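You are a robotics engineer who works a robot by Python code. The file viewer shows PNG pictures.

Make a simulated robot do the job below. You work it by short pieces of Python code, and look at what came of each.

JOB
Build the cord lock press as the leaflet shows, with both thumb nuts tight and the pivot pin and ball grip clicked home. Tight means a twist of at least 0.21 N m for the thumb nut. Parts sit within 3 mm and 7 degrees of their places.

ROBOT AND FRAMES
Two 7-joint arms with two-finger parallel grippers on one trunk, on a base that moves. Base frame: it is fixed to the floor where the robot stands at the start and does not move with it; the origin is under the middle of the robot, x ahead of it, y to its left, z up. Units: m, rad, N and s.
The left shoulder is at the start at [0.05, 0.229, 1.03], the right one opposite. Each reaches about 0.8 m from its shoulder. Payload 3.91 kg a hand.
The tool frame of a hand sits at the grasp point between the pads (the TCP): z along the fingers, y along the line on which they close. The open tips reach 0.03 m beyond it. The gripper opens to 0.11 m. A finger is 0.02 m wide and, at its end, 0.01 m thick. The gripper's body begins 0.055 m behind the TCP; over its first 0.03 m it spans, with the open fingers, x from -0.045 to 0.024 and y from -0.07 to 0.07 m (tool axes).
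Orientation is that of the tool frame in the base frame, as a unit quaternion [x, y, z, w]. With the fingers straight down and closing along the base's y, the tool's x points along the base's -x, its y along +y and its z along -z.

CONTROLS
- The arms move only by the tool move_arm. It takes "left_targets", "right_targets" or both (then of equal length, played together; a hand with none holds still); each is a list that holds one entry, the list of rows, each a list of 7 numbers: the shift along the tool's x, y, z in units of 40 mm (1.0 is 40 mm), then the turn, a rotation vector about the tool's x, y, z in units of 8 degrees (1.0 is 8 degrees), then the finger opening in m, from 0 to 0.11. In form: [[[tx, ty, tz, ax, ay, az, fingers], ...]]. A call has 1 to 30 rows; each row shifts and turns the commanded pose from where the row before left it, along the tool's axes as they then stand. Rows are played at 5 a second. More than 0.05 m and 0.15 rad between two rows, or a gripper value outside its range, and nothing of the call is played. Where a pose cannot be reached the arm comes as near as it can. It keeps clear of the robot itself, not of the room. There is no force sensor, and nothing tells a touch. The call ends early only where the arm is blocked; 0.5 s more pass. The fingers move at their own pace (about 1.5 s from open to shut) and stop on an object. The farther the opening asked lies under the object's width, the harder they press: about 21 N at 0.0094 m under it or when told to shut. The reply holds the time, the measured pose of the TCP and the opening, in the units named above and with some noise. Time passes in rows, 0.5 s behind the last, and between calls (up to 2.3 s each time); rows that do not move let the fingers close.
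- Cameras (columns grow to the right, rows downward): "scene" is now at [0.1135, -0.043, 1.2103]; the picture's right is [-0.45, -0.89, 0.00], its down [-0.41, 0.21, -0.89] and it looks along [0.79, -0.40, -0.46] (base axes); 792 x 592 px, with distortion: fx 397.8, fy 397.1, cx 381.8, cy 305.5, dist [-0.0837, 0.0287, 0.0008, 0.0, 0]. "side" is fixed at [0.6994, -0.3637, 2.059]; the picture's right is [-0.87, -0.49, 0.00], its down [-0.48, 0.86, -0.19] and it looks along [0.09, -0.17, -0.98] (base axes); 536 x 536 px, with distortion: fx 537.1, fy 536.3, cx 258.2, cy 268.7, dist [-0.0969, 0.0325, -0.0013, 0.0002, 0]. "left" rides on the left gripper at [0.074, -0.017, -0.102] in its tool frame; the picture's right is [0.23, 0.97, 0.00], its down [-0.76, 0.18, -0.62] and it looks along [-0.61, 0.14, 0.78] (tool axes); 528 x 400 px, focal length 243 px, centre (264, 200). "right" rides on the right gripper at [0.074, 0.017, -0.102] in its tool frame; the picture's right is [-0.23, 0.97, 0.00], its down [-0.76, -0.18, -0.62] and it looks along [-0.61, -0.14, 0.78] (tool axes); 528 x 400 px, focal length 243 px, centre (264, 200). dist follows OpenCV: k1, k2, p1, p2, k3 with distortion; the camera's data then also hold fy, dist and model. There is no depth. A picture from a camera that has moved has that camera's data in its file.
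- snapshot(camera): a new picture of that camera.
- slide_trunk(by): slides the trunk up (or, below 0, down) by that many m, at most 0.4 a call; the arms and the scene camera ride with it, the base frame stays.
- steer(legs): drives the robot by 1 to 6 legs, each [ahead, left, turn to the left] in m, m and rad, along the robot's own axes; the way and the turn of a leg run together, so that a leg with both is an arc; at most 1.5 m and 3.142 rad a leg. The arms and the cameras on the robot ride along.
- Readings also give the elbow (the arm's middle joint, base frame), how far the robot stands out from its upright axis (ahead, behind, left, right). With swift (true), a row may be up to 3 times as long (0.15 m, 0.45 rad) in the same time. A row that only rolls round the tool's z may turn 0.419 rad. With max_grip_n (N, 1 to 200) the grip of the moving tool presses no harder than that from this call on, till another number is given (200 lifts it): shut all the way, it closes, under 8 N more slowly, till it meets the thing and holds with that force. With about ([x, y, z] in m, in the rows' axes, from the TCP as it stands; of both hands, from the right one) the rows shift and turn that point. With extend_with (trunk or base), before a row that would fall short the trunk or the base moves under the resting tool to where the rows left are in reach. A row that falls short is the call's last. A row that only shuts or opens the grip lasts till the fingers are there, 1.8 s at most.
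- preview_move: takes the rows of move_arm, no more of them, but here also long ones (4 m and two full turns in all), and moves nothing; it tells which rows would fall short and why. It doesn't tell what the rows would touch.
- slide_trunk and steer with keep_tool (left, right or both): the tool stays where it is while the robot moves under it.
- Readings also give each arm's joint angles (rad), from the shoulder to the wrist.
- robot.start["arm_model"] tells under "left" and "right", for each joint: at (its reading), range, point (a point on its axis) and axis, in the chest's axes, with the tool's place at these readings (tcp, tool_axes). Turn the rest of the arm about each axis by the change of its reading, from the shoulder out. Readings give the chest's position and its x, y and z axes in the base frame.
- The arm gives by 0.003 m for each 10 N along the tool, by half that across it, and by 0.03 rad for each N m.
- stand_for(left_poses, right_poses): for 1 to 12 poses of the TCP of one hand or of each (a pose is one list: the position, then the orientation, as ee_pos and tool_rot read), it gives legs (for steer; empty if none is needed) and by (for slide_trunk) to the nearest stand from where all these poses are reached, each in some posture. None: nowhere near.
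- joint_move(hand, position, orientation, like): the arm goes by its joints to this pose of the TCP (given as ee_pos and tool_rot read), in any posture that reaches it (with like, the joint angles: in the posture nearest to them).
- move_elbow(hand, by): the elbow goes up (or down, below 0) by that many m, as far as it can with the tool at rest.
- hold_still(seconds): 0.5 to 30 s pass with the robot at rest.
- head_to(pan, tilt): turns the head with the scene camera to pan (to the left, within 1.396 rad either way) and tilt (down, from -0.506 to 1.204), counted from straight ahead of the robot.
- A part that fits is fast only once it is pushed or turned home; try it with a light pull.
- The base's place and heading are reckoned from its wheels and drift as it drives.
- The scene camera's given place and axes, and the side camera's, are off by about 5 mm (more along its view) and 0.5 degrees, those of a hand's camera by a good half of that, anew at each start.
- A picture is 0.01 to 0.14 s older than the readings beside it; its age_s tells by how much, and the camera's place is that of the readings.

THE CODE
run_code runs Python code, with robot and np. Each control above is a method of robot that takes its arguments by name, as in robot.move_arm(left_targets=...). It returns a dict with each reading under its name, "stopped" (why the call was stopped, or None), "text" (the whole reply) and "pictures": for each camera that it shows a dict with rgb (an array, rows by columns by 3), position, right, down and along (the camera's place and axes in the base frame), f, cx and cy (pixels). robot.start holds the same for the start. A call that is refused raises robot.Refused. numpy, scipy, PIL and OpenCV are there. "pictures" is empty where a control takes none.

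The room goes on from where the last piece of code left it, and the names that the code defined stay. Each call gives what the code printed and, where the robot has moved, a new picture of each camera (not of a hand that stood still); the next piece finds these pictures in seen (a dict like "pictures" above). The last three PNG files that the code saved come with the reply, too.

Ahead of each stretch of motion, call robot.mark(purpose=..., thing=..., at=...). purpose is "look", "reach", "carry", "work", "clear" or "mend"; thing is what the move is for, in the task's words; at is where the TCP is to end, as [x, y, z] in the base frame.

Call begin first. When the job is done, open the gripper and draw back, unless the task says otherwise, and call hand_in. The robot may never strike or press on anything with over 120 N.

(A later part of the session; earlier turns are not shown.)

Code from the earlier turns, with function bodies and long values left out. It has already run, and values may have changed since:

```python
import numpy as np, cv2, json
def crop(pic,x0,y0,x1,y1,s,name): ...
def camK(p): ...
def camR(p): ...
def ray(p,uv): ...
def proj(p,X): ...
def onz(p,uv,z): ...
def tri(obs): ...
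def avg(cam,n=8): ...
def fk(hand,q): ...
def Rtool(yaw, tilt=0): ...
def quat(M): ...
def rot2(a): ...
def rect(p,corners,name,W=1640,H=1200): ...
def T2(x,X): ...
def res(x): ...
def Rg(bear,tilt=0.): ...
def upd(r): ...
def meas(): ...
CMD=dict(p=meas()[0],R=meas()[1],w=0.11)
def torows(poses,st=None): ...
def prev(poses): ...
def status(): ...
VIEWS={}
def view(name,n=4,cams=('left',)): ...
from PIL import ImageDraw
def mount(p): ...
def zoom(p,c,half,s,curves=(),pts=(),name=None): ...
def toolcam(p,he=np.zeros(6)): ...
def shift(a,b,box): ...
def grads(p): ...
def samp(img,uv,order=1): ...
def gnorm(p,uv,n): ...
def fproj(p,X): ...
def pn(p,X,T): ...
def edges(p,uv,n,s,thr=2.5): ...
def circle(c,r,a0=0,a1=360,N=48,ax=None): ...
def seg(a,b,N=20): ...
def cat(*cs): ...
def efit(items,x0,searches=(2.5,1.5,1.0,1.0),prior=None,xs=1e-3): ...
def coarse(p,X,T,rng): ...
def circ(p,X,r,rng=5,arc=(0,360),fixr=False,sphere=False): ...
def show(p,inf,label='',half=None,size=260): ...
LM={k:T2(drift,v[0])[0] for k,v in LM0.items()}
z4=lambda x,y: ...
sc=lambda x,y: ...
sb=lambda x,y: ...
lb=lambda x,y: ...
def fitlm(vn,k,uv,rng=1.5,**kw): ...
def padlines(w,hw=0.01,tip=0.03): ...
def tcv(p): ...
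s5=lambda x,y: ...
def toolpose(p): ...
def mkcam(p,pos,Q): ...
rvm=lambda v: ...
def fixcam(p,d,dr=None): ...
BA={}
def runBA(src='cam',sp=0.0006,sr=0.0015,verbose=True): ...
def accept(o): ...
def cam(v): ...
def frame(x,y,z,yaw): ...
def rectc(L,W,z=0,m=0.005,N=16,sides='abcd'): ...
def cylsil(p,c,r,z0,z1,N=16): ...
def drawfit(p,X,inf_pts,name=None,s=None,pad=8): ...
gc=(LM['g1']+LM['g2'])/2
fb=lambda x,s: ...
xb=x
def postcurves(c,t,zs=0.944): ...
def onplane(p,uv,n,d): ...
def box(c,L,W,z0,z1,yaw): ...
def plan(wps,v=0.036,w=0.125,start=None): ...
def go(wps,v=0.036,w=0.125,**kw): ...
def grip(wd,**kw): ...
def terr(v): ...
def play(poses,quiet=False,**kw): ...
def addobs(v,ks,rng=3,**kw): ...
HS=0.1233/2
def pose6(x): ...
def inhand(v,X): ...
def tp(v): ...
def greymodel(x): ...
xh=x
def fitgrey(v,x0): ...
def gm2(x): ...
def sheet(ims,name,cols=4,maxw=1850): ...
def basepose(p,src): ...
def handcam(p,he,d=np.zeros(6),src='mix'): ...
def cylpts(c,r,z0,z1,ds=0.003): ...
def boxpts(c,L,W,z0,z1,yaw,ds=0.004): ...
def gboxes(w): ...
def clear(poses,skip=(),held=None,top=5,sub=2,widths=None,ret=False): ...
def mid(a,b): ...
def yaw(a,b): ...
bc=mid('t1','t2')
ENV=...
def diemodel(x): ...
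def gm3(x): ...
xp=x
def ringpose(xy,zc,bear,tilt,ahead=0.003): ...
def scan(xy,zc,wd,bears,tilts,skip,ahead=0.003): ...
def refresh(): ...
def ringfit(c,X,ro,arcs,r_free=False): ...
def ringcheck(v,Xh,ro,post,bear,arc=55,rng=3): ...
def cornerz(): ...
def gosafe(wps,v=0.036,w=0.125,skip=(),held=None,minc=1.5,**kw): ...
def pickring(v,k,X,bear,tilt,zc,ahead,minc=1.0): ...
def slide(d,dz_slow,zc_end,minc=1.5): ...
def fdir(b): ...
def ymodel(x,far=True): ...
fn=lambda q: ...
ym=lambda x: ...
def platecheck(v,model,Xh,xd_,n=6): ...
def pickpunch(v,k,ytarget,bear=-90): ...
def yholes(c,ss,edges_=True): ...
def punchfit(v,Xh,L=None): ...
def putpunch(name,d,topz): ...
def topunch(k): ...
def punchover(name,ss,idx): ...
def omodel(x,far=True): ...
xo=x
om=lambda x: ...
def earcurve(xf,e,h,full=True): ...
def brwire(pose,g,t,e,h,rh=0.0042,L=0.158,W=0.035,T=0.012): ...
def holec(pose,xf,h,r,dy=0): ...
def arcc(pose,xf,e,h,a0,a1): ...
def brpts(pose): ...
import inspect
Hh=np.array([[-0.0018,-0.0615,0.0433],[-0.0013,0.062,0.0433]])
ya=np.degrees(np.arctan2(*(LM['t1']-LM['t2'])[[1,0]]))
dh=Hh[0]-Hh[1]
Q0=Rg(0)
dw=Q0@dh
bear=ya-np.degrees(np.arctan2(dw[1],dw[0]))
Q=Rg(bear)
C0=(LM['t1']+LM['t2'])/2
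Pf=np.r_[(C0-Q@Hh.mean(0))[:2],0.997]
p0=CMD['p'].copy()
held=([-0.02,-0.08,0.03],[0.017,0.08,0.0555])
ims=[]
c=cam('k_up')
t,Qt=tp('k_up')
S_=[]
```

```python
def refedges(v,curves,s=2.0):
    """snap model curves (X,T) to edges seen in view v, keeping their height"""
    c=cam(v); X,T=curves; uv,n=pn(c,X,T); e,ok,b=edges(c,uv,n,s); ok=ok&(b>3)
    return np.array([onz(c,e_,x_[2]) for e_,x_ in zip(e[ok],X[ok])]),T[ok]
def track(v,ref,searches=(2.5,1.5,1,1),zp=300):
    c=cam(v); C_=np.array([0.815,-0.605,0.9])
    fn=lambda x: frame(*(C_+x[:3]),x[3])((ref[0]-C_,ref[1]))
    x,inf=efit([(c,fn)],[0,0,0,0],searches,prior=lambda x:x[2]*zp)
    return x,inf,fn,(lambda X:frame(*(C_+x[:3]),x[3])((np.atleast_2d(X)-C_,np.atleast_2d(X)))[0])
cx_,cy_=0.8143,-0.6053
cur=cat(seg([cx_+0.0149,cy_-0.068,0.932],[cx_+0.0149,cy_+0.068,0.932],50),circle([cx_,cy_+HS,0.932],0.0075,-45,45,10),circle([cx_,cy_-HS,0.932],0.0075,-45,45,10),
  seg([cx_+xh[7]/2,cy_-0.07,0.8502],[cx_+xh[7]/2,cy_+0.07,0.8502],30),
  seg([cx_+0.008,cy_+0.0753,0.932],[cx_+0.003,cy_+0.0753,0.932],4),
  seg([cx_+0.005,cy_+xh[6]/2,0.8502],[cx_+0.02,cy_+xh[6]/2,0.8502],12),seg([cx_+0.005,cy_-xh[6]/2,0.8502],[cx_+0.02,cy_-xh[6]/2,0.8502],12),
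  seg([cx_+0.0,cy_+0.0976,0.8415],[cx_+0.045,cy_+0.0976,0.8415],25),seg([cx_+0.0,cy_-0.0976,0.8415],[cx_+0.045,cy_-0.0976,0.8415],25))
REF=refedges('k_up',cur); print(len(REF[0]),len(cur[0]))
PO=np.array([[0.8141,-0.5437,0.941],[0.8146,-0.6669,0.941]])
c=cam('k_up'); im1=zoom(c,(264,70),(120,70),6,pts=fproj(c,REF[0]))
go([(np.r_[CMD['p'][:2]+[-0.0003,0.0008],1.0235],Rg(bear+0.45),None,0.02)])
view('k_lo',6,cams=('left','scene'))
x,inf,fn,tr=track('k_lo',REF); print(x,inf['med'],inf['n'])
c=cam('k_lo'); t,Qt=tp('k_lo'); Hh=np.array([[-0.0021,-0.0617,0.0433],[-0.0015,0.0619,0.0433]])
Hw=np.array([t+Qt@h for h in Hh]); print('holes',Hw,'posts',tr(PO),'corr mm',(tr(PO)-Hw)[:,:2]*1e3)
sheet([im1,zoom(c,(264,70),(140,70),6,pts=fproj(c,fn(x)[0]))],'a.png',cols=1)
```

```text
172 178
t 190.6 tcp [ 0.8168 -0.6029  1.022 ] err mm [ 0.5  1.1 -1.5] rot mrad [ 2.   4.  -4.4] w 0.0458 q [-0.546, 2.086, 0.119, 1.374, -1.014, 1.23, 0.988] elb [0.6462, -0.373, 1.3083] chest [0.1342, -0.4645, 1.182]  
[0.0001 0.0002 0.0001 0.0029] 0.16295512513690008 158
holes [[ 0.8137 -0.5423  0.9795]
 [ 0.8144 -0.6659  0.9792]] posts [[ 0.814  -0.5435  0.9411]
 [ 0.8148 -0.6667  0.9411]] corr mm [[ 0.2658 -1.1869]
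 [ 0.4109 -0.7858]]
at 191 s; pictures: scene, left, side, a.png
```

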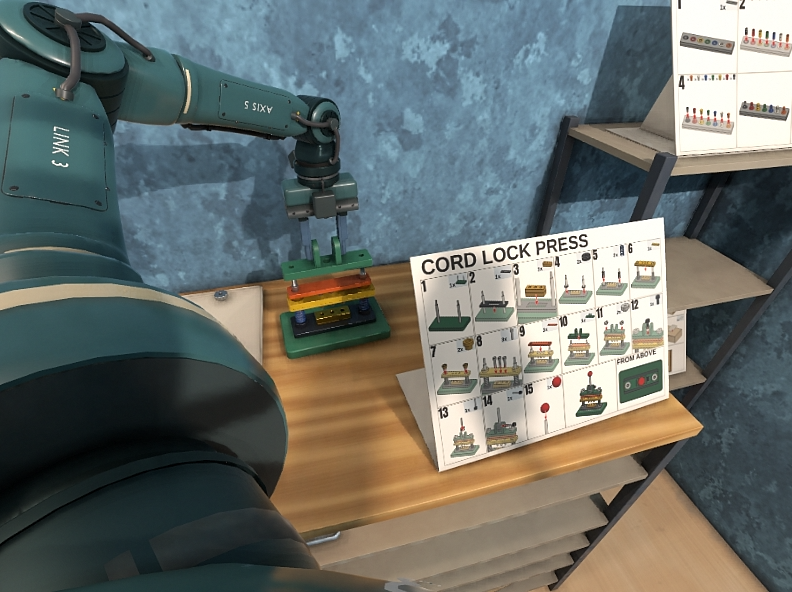

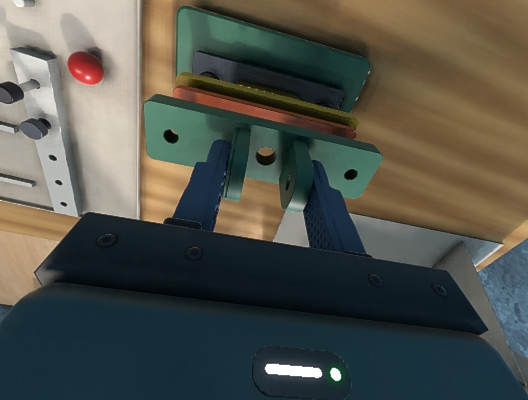

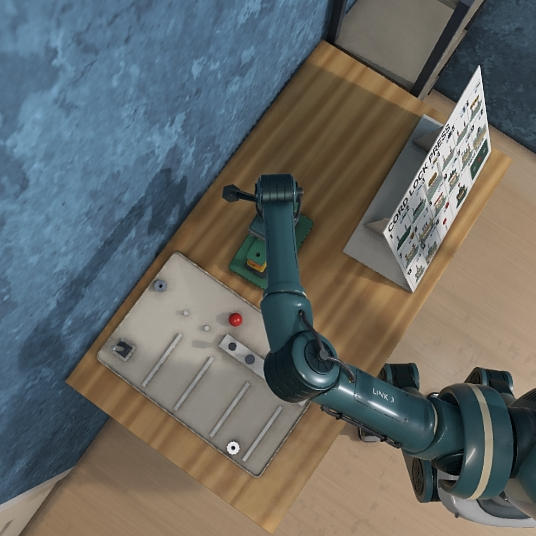

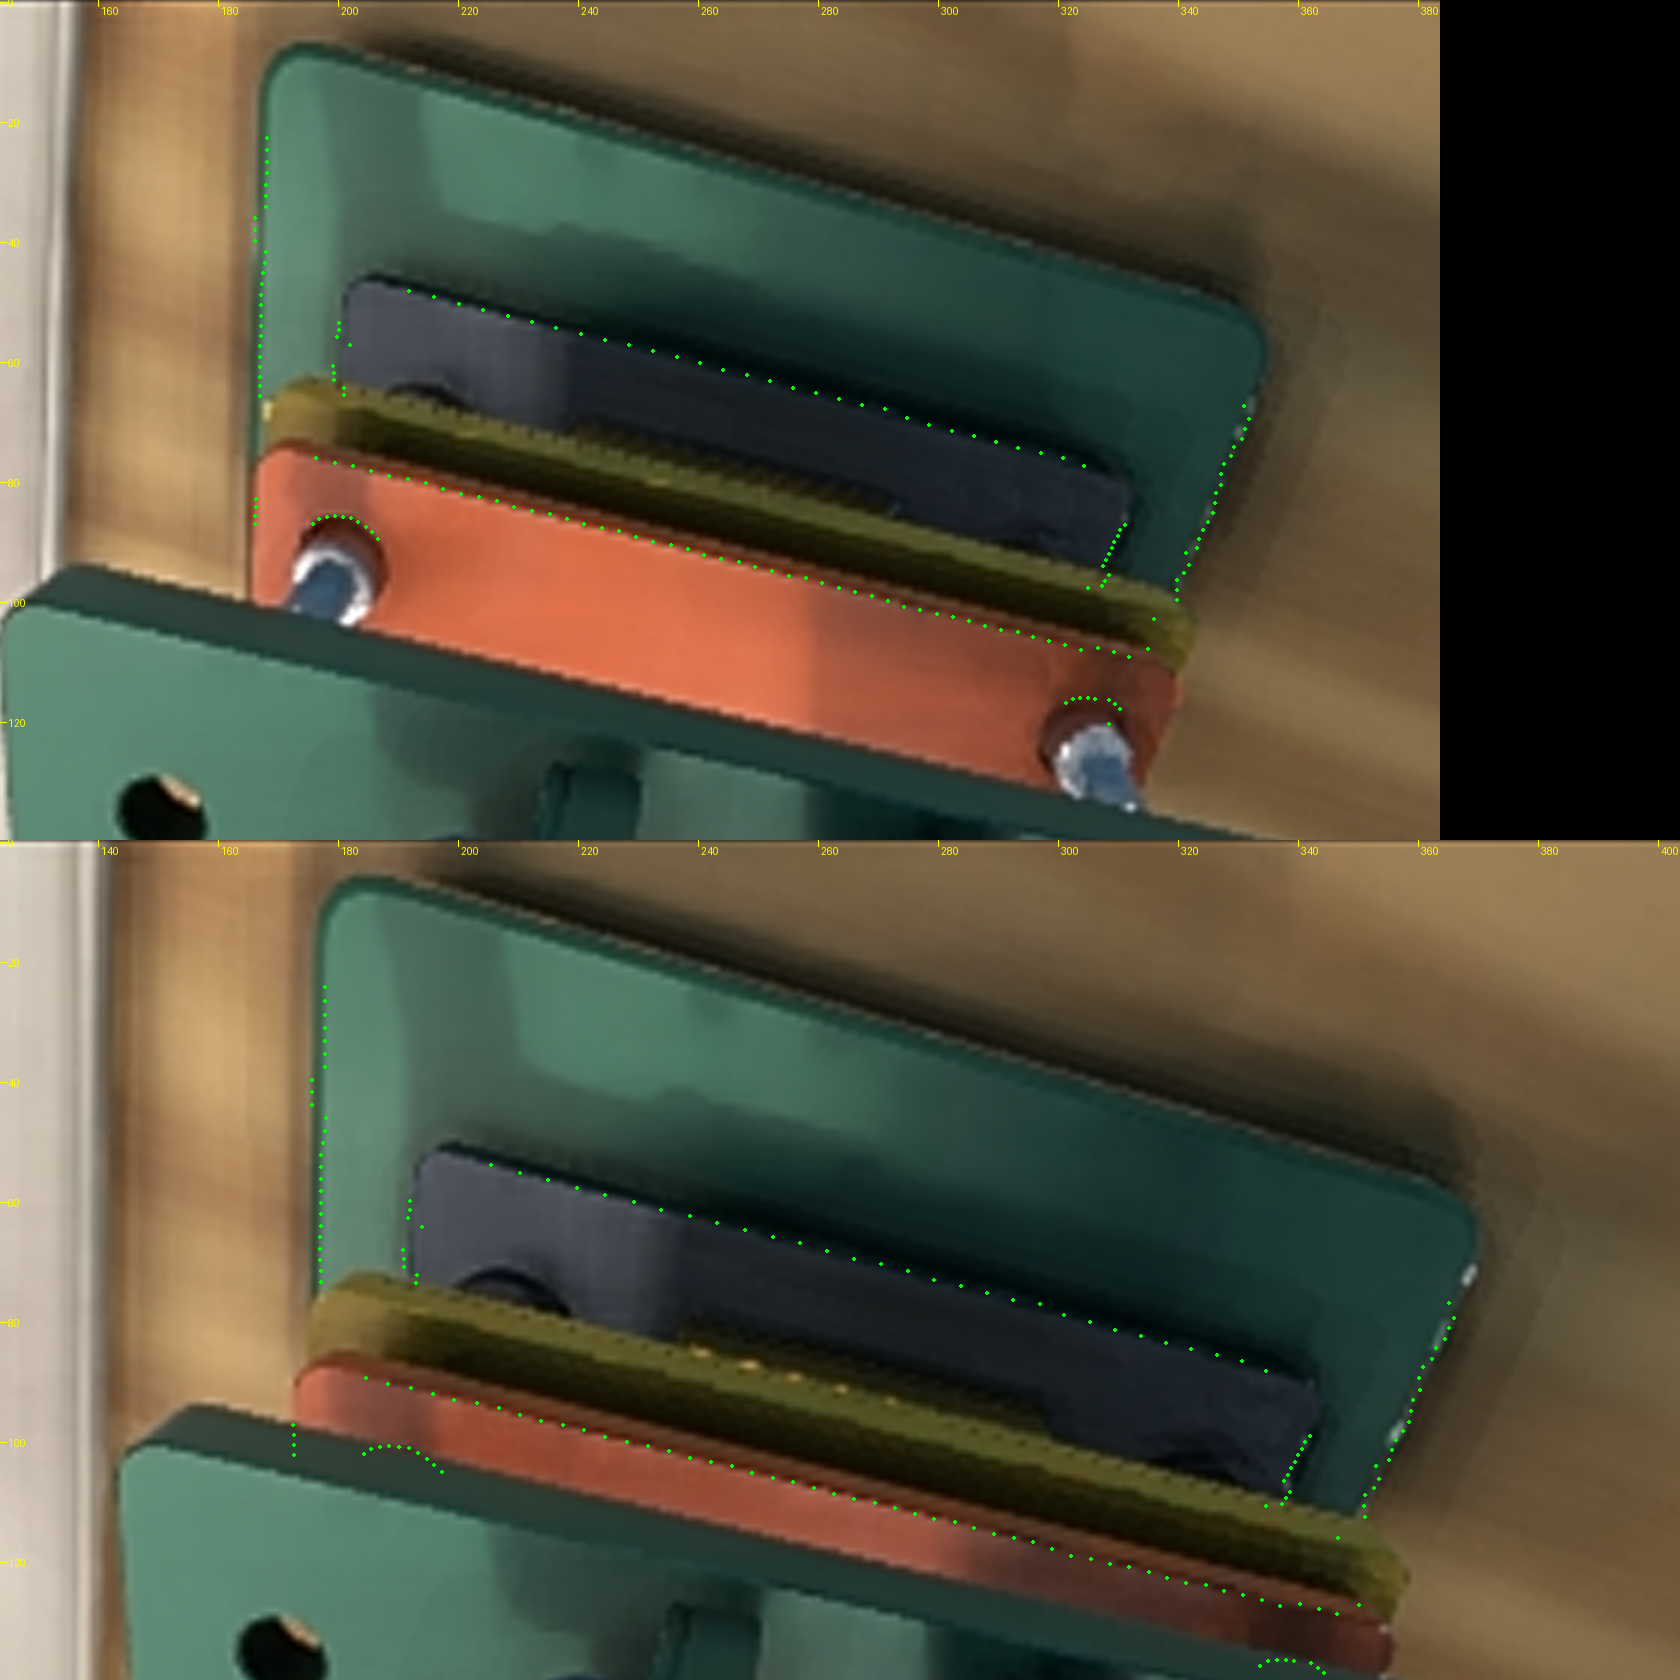

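```python
xy=CMD['p'][:2]+[0.0003,-0.0009]
go([(np.r_[xy,1.021],None,None,0.005),(np.r_[xy,1.0125],None,None,0.005)])
view('k_e',4); t,Qt=tp('k_e'); print('tp-cmd',t-CMD['p'])
c=cam('k_e'); dev=[]
for h in Hh:
    inf=circ(c,t+Qt@h,0.0045,rng=4,fixr=True); dev.append(inhand('k_e',inf['X'])-h); print(dev[-1]*1e3,inf['med'])
if np.abs(dev).max()<0.0008 and (t-CMD['p'])[2]<0.0007:
    go([(np.r_[xy,0.9975],None,None,0.006)])
    view('k_s',6,cams=('left','scene')); t,Qt=tp('k_s'); print('tp',t,t-CMD['p'])
    c=cam('k_s')
    zoom(c,(264,130),(140,90),6,pts=fproj(c,np.array([t+Qt@h for h in Hh])),name='a.png')
    zoom(cam('k_s_scene'),(328,285),(70,50),10,name='b.png')
```

```text
t 191.7 tcp [ 0.8178 -0.6047  1.0109] err mm [ 1.2  0.2 -1.6] rot mrad [ 2.   4.  -4.4] w 0.0458 q [-0.578, 2.084, 0.126, 1.372, -1.012, 1.206, 0.988] elb [0.6479, -0.3791, 1.3028] chest [0.1342, -0.4645, 1.182]  
tp-cmd [ 0.0003 -0.0004 -0.0005]
[ 0.1185  0.077  -0.0007] 0.2084256143436352
[-0.0087 -0.0965  0.0002] 0.0668363087122162
t 193.0 tcp [ 0.8179 -0.6053  0.9978] err mm [ 1.3 -0.4  0.3] rot mrad [ 2.   2.  -4.4] w 0.0458 q [-0.609, 2.077, 0.126, 1.379, -1.018, 1.168, 0.991] elb [0.6509, -0.3764, 1.2959] chest [0.134, -0.4644, 1.182]  
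tp [ 0.8166 -0.6053  0.9978] [ 0.0001 -0.0005  0.0003]
at 193 s; pictures: scene, left, side, a.png, b.png
```

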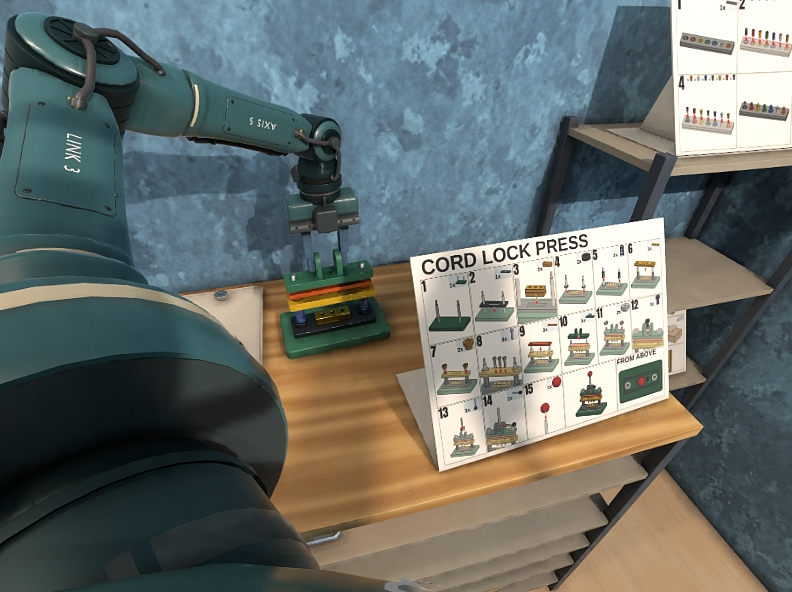

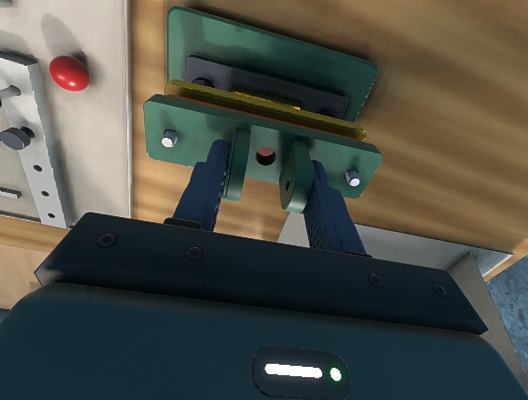

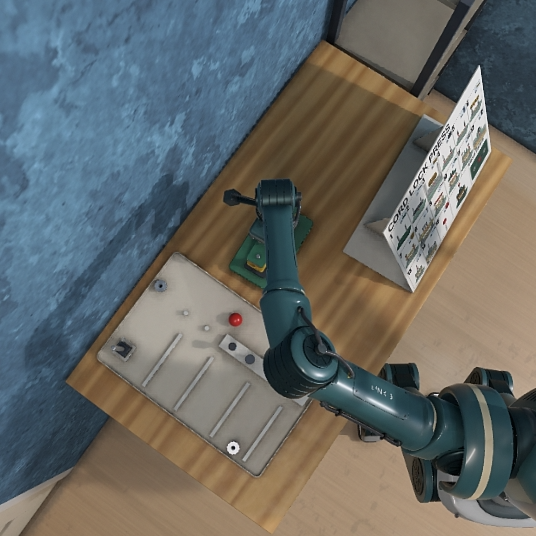

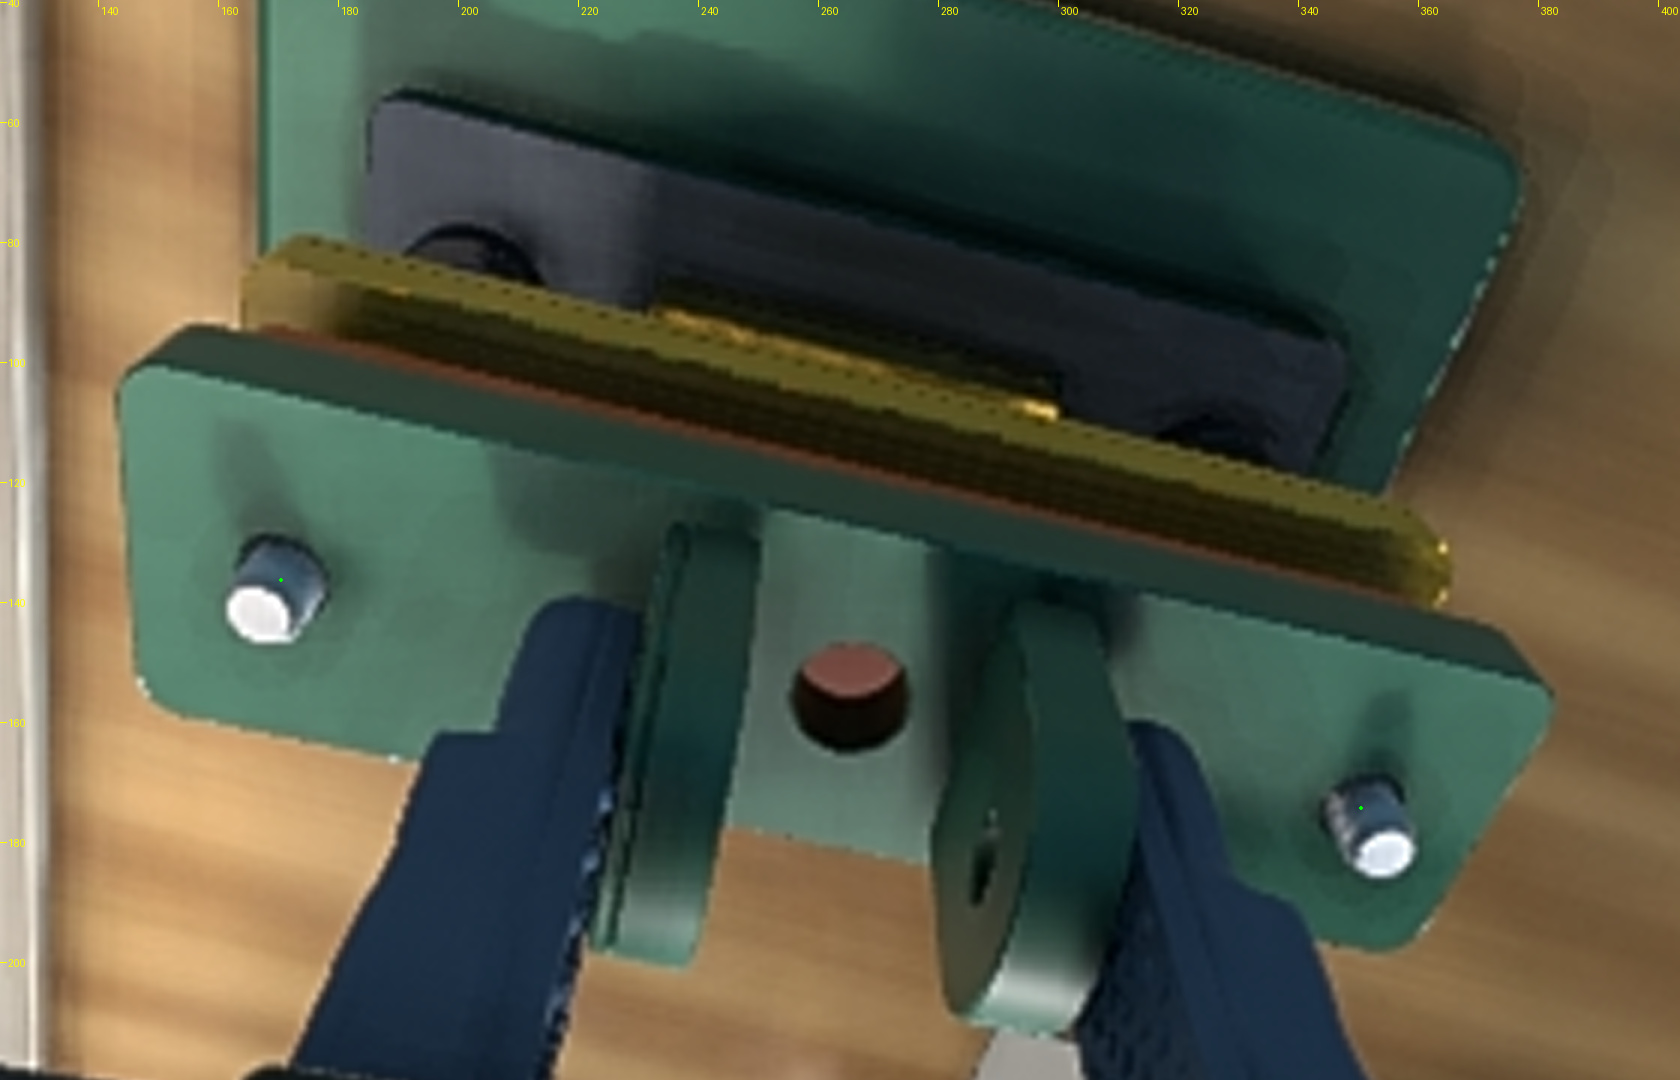

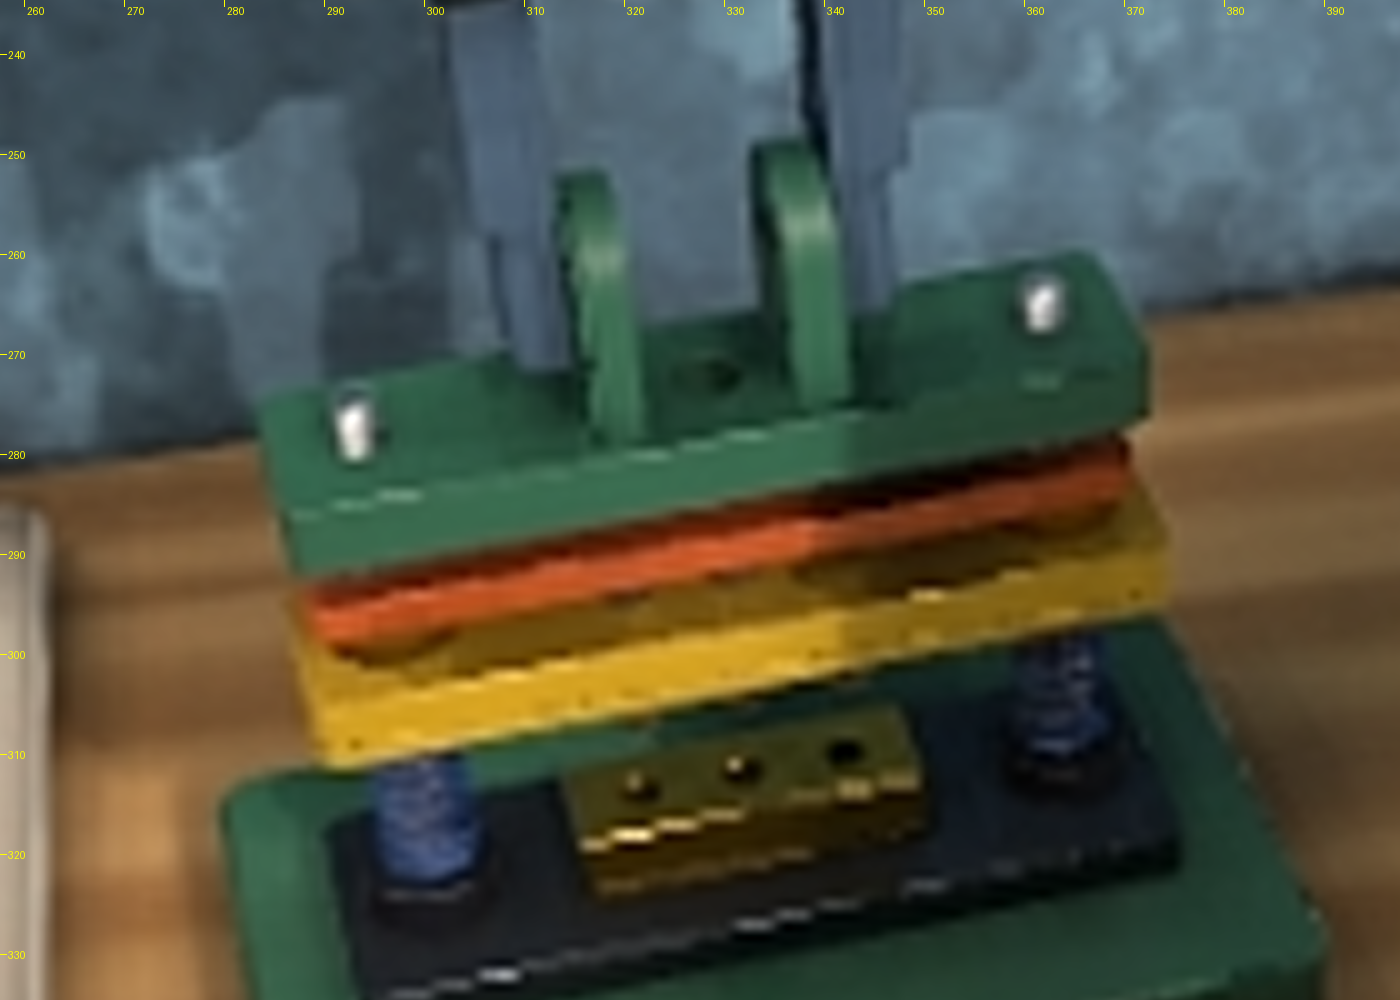

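```python
c=cam('k_s'); t,Qt=tp('k_s')
addobs('k_s',['t1','t2'],rng=3,fixr=True)
BT=float(t[2]-0.0433); print('bracket top',BT)
bpz=np.r_[(LM['t1']+LM['t2'])[:2]/2,BT,np.pi/2]
ENV['bracket']=brpts(bpz)
scan(LM['nutN'][:2],0.8255,0.042,range(0,181,20),[0],skip=('nutN',))
```

```text
k_s t1 r 3.0 d mm [-0.57 -0.37] med 0.07
k_s t2 r 3.0 d mm [-0.99 -1.42] med 0.1
bracket top 0.9544799304945757
0 0:rim/tip- -2.5 d0.41 | 20:rim/tip- -4.0 d0.41 | 40:rim/tip- -4.5 d0.41 | 60:rim/tip- -2.8 d0.41 | 80:rails/tip- 0.3 d0.41 | 100:rails/tip- -1.7 d0.40 | 120:rim/tip+ -3.9 d0.40 | 140:rim/tip+ -4.0 d0.40 | 160:rim/tip+ -2.9 d0.40 | 180:rim/tip+ -3.4 d0.40
at 193 s; pictures: none, as the robot has not moved
```

```python
res_=[]
for v in VIEWS:
    c=cam(v); X=LM['nutN']; d=X-c['position']
    if d@c['along']<0.05: continue
    uv=fproj(c,X)[0]; H_,W_=c['rgb'].shape[:2]
    if 15<uv[0]<W_-15 and 15<uv[1]<H_-15:
        if VIEWS[v]['cam']=='left' and uv[1]>215+0.14*(uv[0]-90): continue
        res_.append((c['f']/np.linalg.norm(d),v,uv))
res_.sort(key=lambda t:-t[0]); print([(round(a),b) for a,b,_ in res_[:14]])
ims=[]
for s_,v,uv in res_[:6]:
    c=cam(v); E=np.vstack([ENV['rim'],ENV['rails']]); E=E[np.linalg.norm(E-LM['nutN'],axis=1)<0.06]; E=E[E[:,2]>0.828]
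    hw_=int(0.05*s_); im=zoom(c,uv,hw_,300/hw_,pts=fproj(c,E[::3])); ImageDraw.Draw(im).text((20,580),v); ims.append(im)
sheet(ims,'a.png',cols=3)
for k in('rim','rails'):
    E=ENV[k]; d=np.linalg.norm(E[:,:2]-LM['nutN'][:2],axis=1); print(k,E[np.argmin(d)],d.min(),E[:,2].max())
```

```text
Traceback (most recent call last):
  File "code84", line 7, in <module>
    if VIEWS[v]['cam']=='left' and uv[1]>215+0.14*(uv[0]-90): continue
       ~~~~~~~~^^^^^^^
KeyError: 'cam'
at 193 s; pictures: none, as the robot has not moved
```

```python
def bestviews(X,n=6):
    res_=[]
    for v in VIEWS:
        if 'cam' not in VIEWS[v] and v not in BA['cams']: continue
        c=cam(v); d=X-c['position']
        if d@c['along']<0.05: continue
        uv=fproj(c,X)[0]; H_,W_=c['rgb'].shape[:2]
        if 15<uv[0]<W_-15 and 15<uv[1]<H_-15:
            if W_==528 and uv[1]>215+0.14*(uv[0]-90): continue
            res_.append((c['f']/np.linalg.norm(d),v,uv))
    res_.sort(key=lambda t:-t[0]); print([(round(a),b) for a,b,_ in res_[:16]]); return res_[:n]
ims=[]
for s_,v,uv in bestviews(LM['nutN']):
    c=cam(v); E=np.vstack([ENV['rim'],ENV['rails']]); E=E[np.linalg.norm(E-LM['nutN'],axis=1)<0.06]; E=E[E[:,2]>0.826]
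    hw_=int(0.05*s_); im=zoom(c,uv,hw_,300/hw_,pts=fproj(c,E[::3])); ImageDraw.Draw(im).text((20,580),v); ims.append(im)
sheet(ims,'a.png',cols=3)
for k in('rim','rails'):
    E=ENV[k]; d=np.linalg.norm(E[:,:2]-LM['nutN'][:2],axis=1); print(k,E[np.argmin(d)],d.min(),E[:,2].max())
```

```text
[(1466, 'y_closed'), (1056, 'y_hov'), (616, 'w2'), (582, 'S0'), (533, 'w2_scene'), (532, 'w1_scene'), (531, 'g_low_scene'), (531, 'g_hov_scene'), (531, 'g_mid_scene'), (531, 'b1_hov_scene'), (531, 'p2_hov_scene'), (531, 'L0'), (530, 'o_stud_scene'), (530, 'p1_over_scene'), (530, 'k_up_scene'), (530, 'p1_hov_scene')]
rim [ 0.6547 -0.1429  0.831 ] 0.023469896804032823 0.831
rails [ 0.6226 -0.1636  0.8235] 0.031390209225509516 0.831
at 193 s; pictures: a.png
```

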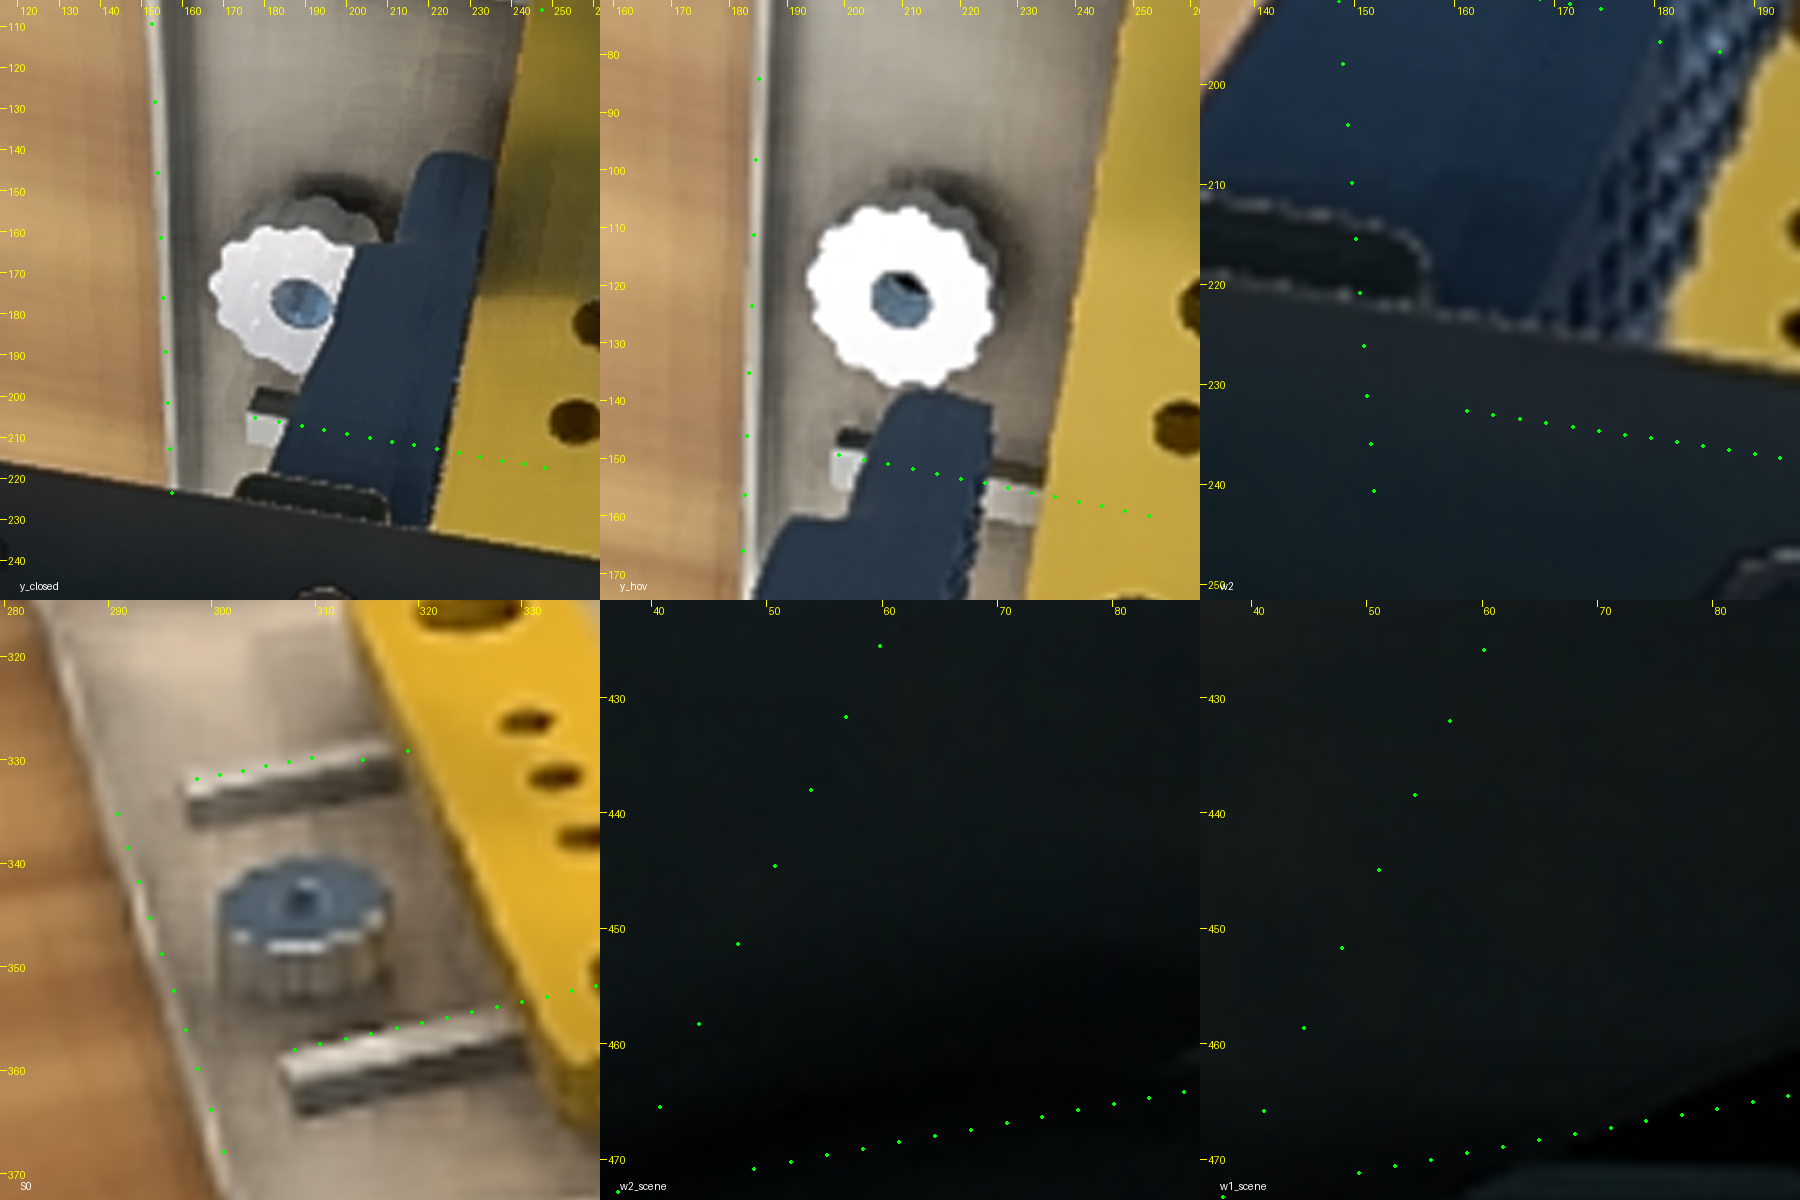

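```python
scan(LM['nutN'][:2],0.8265,0.036,range(65,106,5),[0],skip=('nutN',),ahead=0.01)
p0=CMD['p'].copy(); N=LM['nutN']
wps=[(p0+[0,0,0.045],None,0.058,0.025),(p0+[-0.02,0.07,0.07],Rg(12),0.058),(np.r_[N[:2]+[0.02,-0.06],0.98],Rg(68),0.036),(np.r_[N[:2],0.90],Rg(80),0.036)]
ps=plan(wps); print(len(ps)); r=prev(ps); print(r['text']); clear(ps)
```

```text
0 65:rails/tip- 1.7 d0.40 | 70:rails/tip- 2.3 d0.40 | 75:rails/tip- 2.2 d0.40 | 80:rails/tip- 2.6 d0.40 | 85:rails/tip- 3.3 d0.40 | 90:rails/tip- 2.8 d0.40 | 95:rails/tip- 2.2 d0.40 | 100:rails/tip- 2.3 d0.40 | 105:rails/tip- 1.7 d0.40
18
every row is in reach
clear: [('bracket', 'tip+', np.float64(6.3), '1/36'), ('post2', 'tip+', np.float64(20.8), '1/36'), ('post1', 'tip-', np.float64(22.2), '1/36'), ('nutN', 'tip-', np.float64(32.5), '36/36'), ('rails', 'tip-', np.float64(39.1), '36/36')]
at 193 s; pictures: scene, side
```

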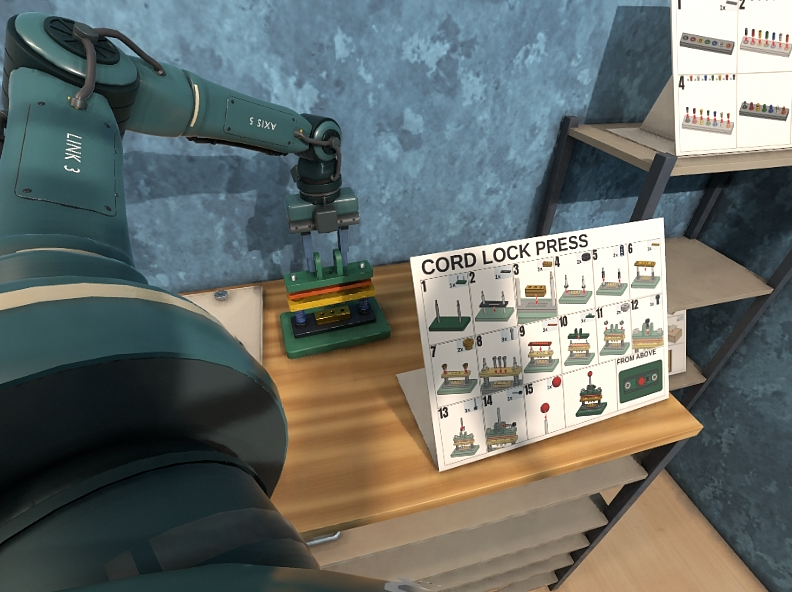

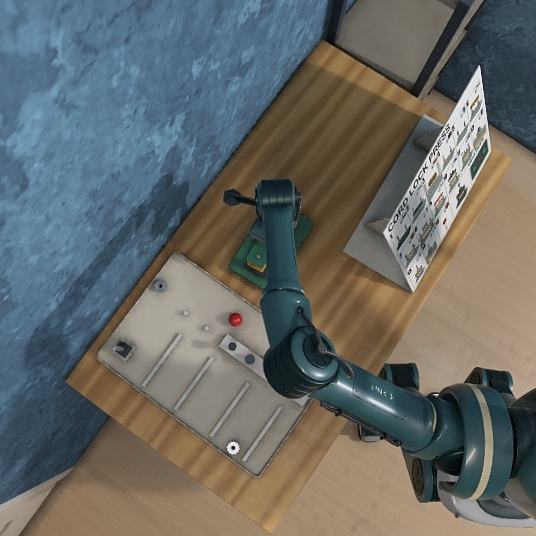

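```python
robot.mark(purpose='clear',thing='green bracket',at=(p0+[0,0,0.045]).tolist())
grip(0.058)
robot.mark(purpose='reach',thing='thumb nut',at=[float(N[0]),float(N[1]),0.8565])
gosafe([(p0+[0,0,0.045],None,0.058,0.025),(p0+[-0.02,0.07,0.07],Rg(12),0.058),(np.r_[N[:2]+[0.02,-0.06],0.98],Rg(72),0.036),(np.r_[N[:2],0.895],Rg(85),0.036)])
view('n1_hov',6,cams=('left','scene'))
c=cam('n1_hov'); t,Qt=tp('n1_hov'); print('tp',t,t-CMD['p'])
inf=circ(c,LM['nutN'],0.0043,rng=5); print(inf['X'],inf['r'],inf['med'])
i2=circ(c,inf['X'],0.014,rng=2); print(i2['X'],i2['r'],i2['med'])
E=np.vstack([ENV['rim'],ENV['rails']]); E=E[np.linalg.norm(E-LM['nutN'],axis=1)<0.06]; E=E[E[:,2]>0.826]
zoom(c,inf['uv'],(90,70),9,[inf['curve'],i2['curve']],pts=fproj(c,E),name='a.png')
```

```text
t 193.6 tcp [ 0.8179 -0.6058  0.9973] err mm [ 1.3 -0.9 -0.2] rot mrad [-2.   2.  -8.4] w 0.0581 q [-0.614, 2.079, 0.129, 1.375, -1.016, 1.166, 0.99] elb [0.6479, -0.382, 1.2946] chest [0.1345, -0.4644, 1.1816]  
clear [('bracket', 'tip+', 6.3, '1/36'), ('post2', 'tip+', 20.8, '1/36'), ('post1', 'tip-', 22.2, '1/36'), ('nutN', 'tip-', 27.6, '36/36')]
t 198.3 tcp [ 0.654 -0.166  0.893] err mm [ 0.1  0.4 -2. ] rot mrad [ 1.4 -1.5 -4.7] w 0.0361 q [0.791, 2.424, -1.997, 1.883, -1.012, 0.567, 1.593] elb [0.4817, -0.1626, 1.3333] chest [0.1336, -0.4643, 1.1814]  
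tp [ 0.6545 -0.1669  0.8936] [ 0.0006 -0.0005 -0.0014]
[ 0.6549 -0.1666  0.8366] 0.004337451558210263 0.2128845976624166
[ 0.6547 -0.1669  0.8366] 0.013495969645016502 0.497211317338768
at 198 s; pictures: scene, left, side, a.png
```

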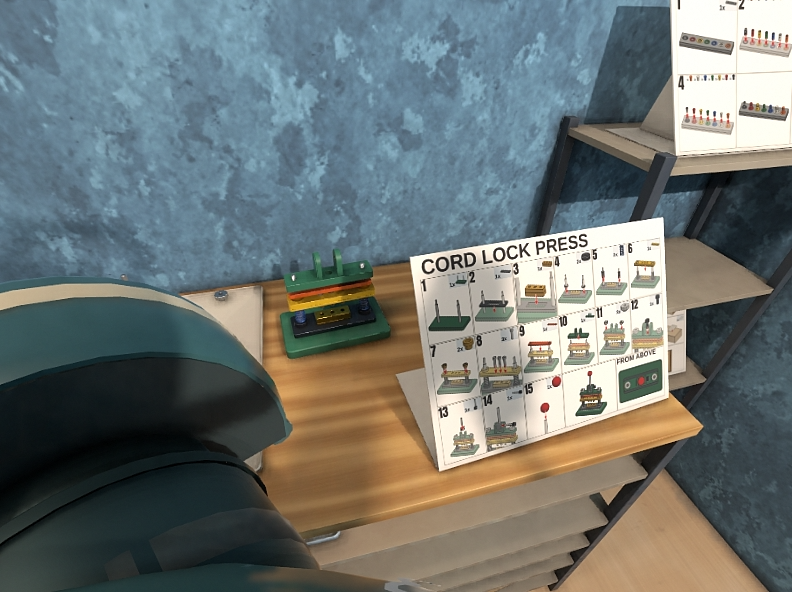

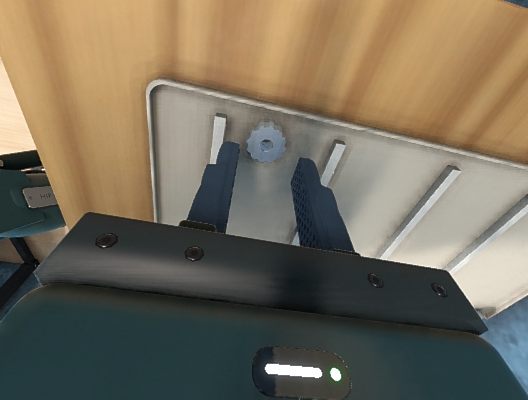

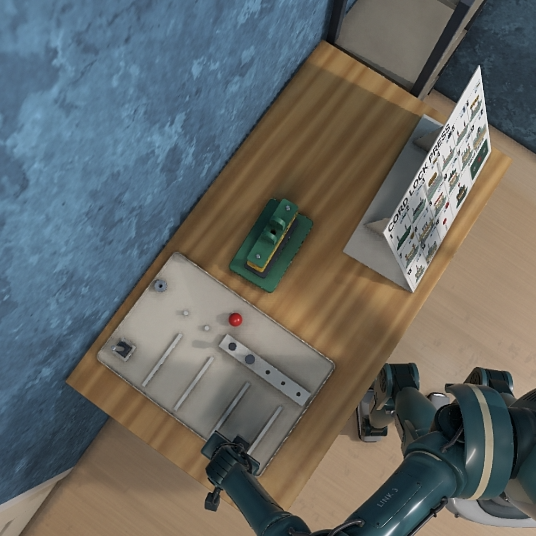

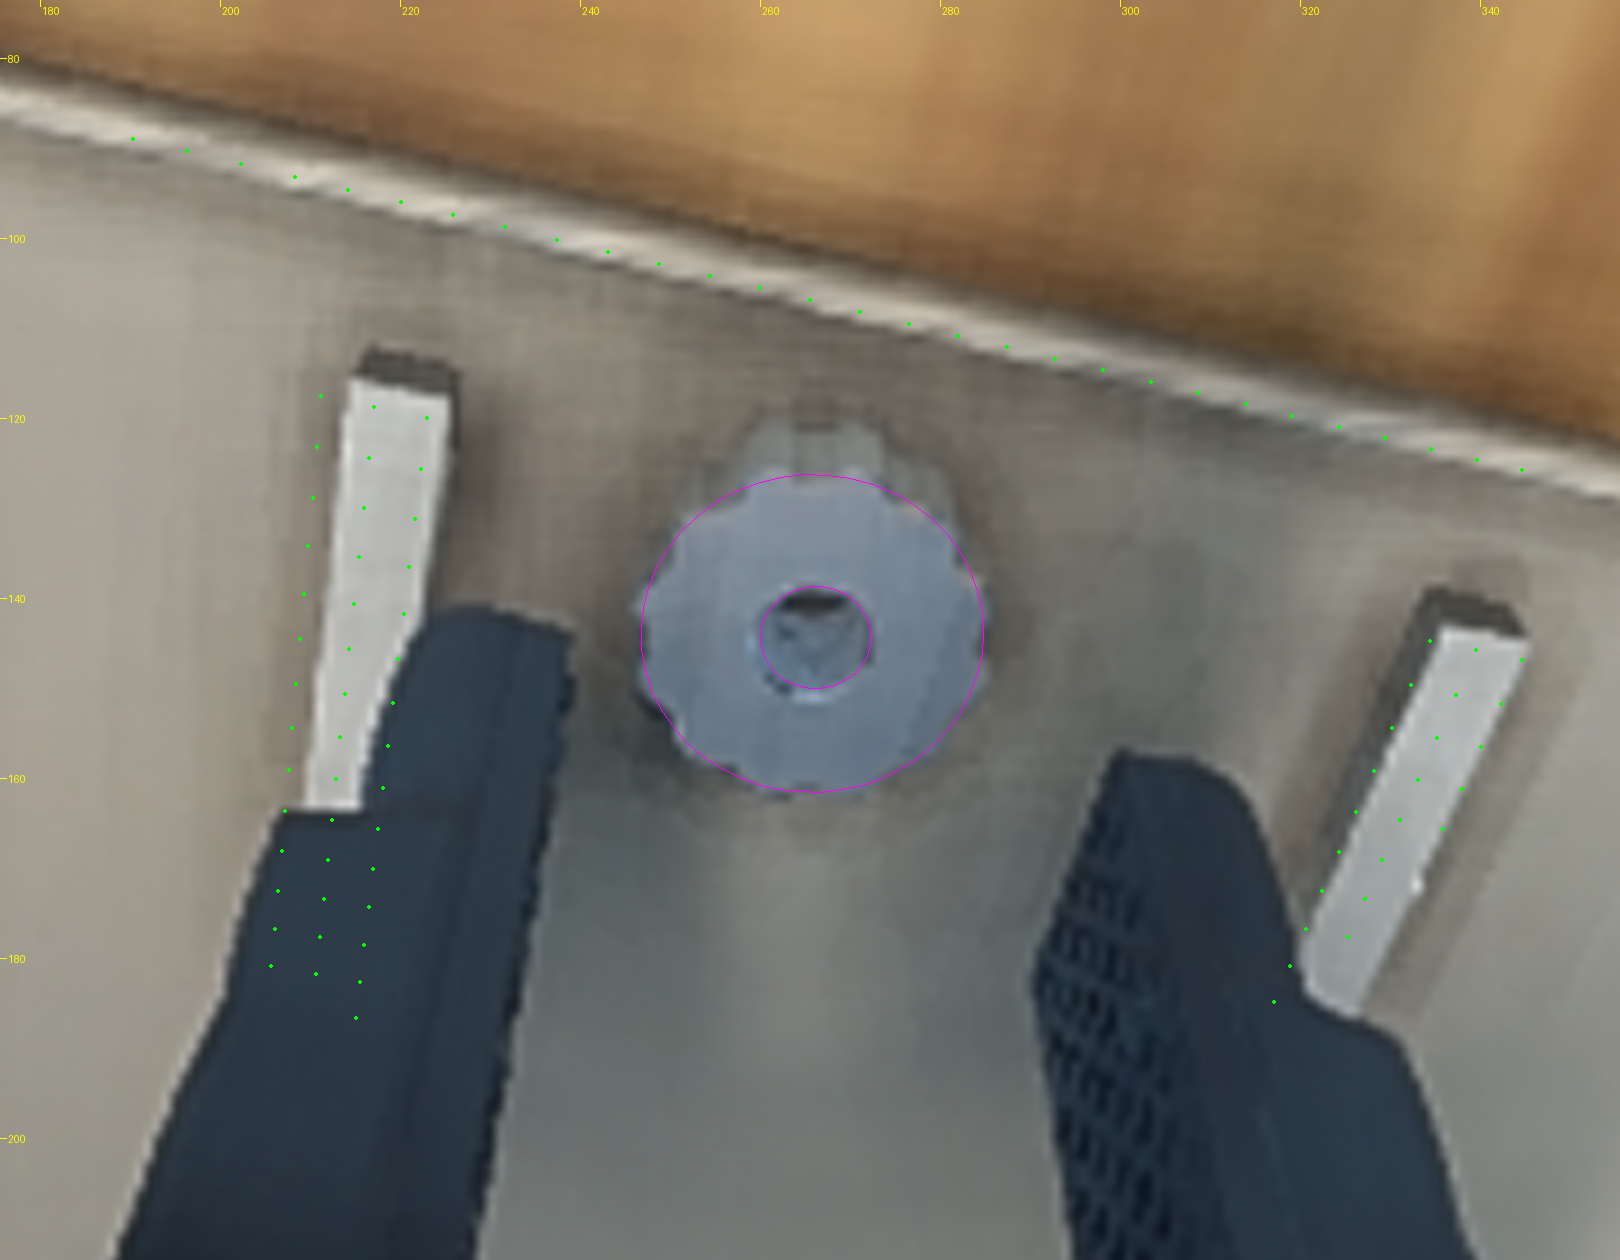

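```python
P=np.r_[CMD['p'][:2]+[0.0005,0.0001],0.8575]
go([(P+[0,0,0.015],None,None,0.02),(P,None,None,0.01)])
grip(0.0); del ENV['nutN']
view('n1_in',6)
c=cam('n1_in'); t,Qt=tp('n1_in'); print('tp',t,t-CMD['p'])
inf=circ(c,[0.6548,-0.1667,0.8366],0.0043,rng=4); print(inf['X'],inf['r'],inf['med'],'inhand',inhand('n1_in',inf['X']))
zoom(c,inf['uv'],(60,50),12,[inf['curve'],fproj(c,circle(inf['X'],0.014,0,367,49)[0]),fproj(c,circle(inf['X']-[0,0,0.013],0.014,0,367,49)[0])],name='a.png')
```

```text
t 199.8 tcp [ 0.6561 -0.1661  0.8568] err mm [ 1.7  0.2 -0.7] rot mrad [ 1.4 -1.5 -4.7] w 0.0361 q [0.841, 2.323, -2.093, 1.831, -1.045, 0.487, 1.625] elb [0.5038, -0.1594, 1.3074] chest [0.1336, -0.4643, 1.1819]  
t 200.3 tcp [ 0.6561 -0.1661  0.8569] err mm [ 1.7  0.2 -0.6] rot mrad [ 1.4 -1.5 -4.7] w 0.0281 q [0.841, 2.323, -2.093, 1.831, -1.045, 0.487, 1.627] elb [0.5038, -0.1594, 1.3074] chest [0.1336, -0.4643, 1.1819]  
tp [ 0.656  -0.1667  0.8573] [ 0.0016 -0.0004 -0.0002]
[ 0.6566 -0.1675  0.8366] 0.004558836269329995 0.22796897653438886 inhand [-0.0008  0.0007  0.0207]
at 200 s; pictures: scene, left, side, a.png
```

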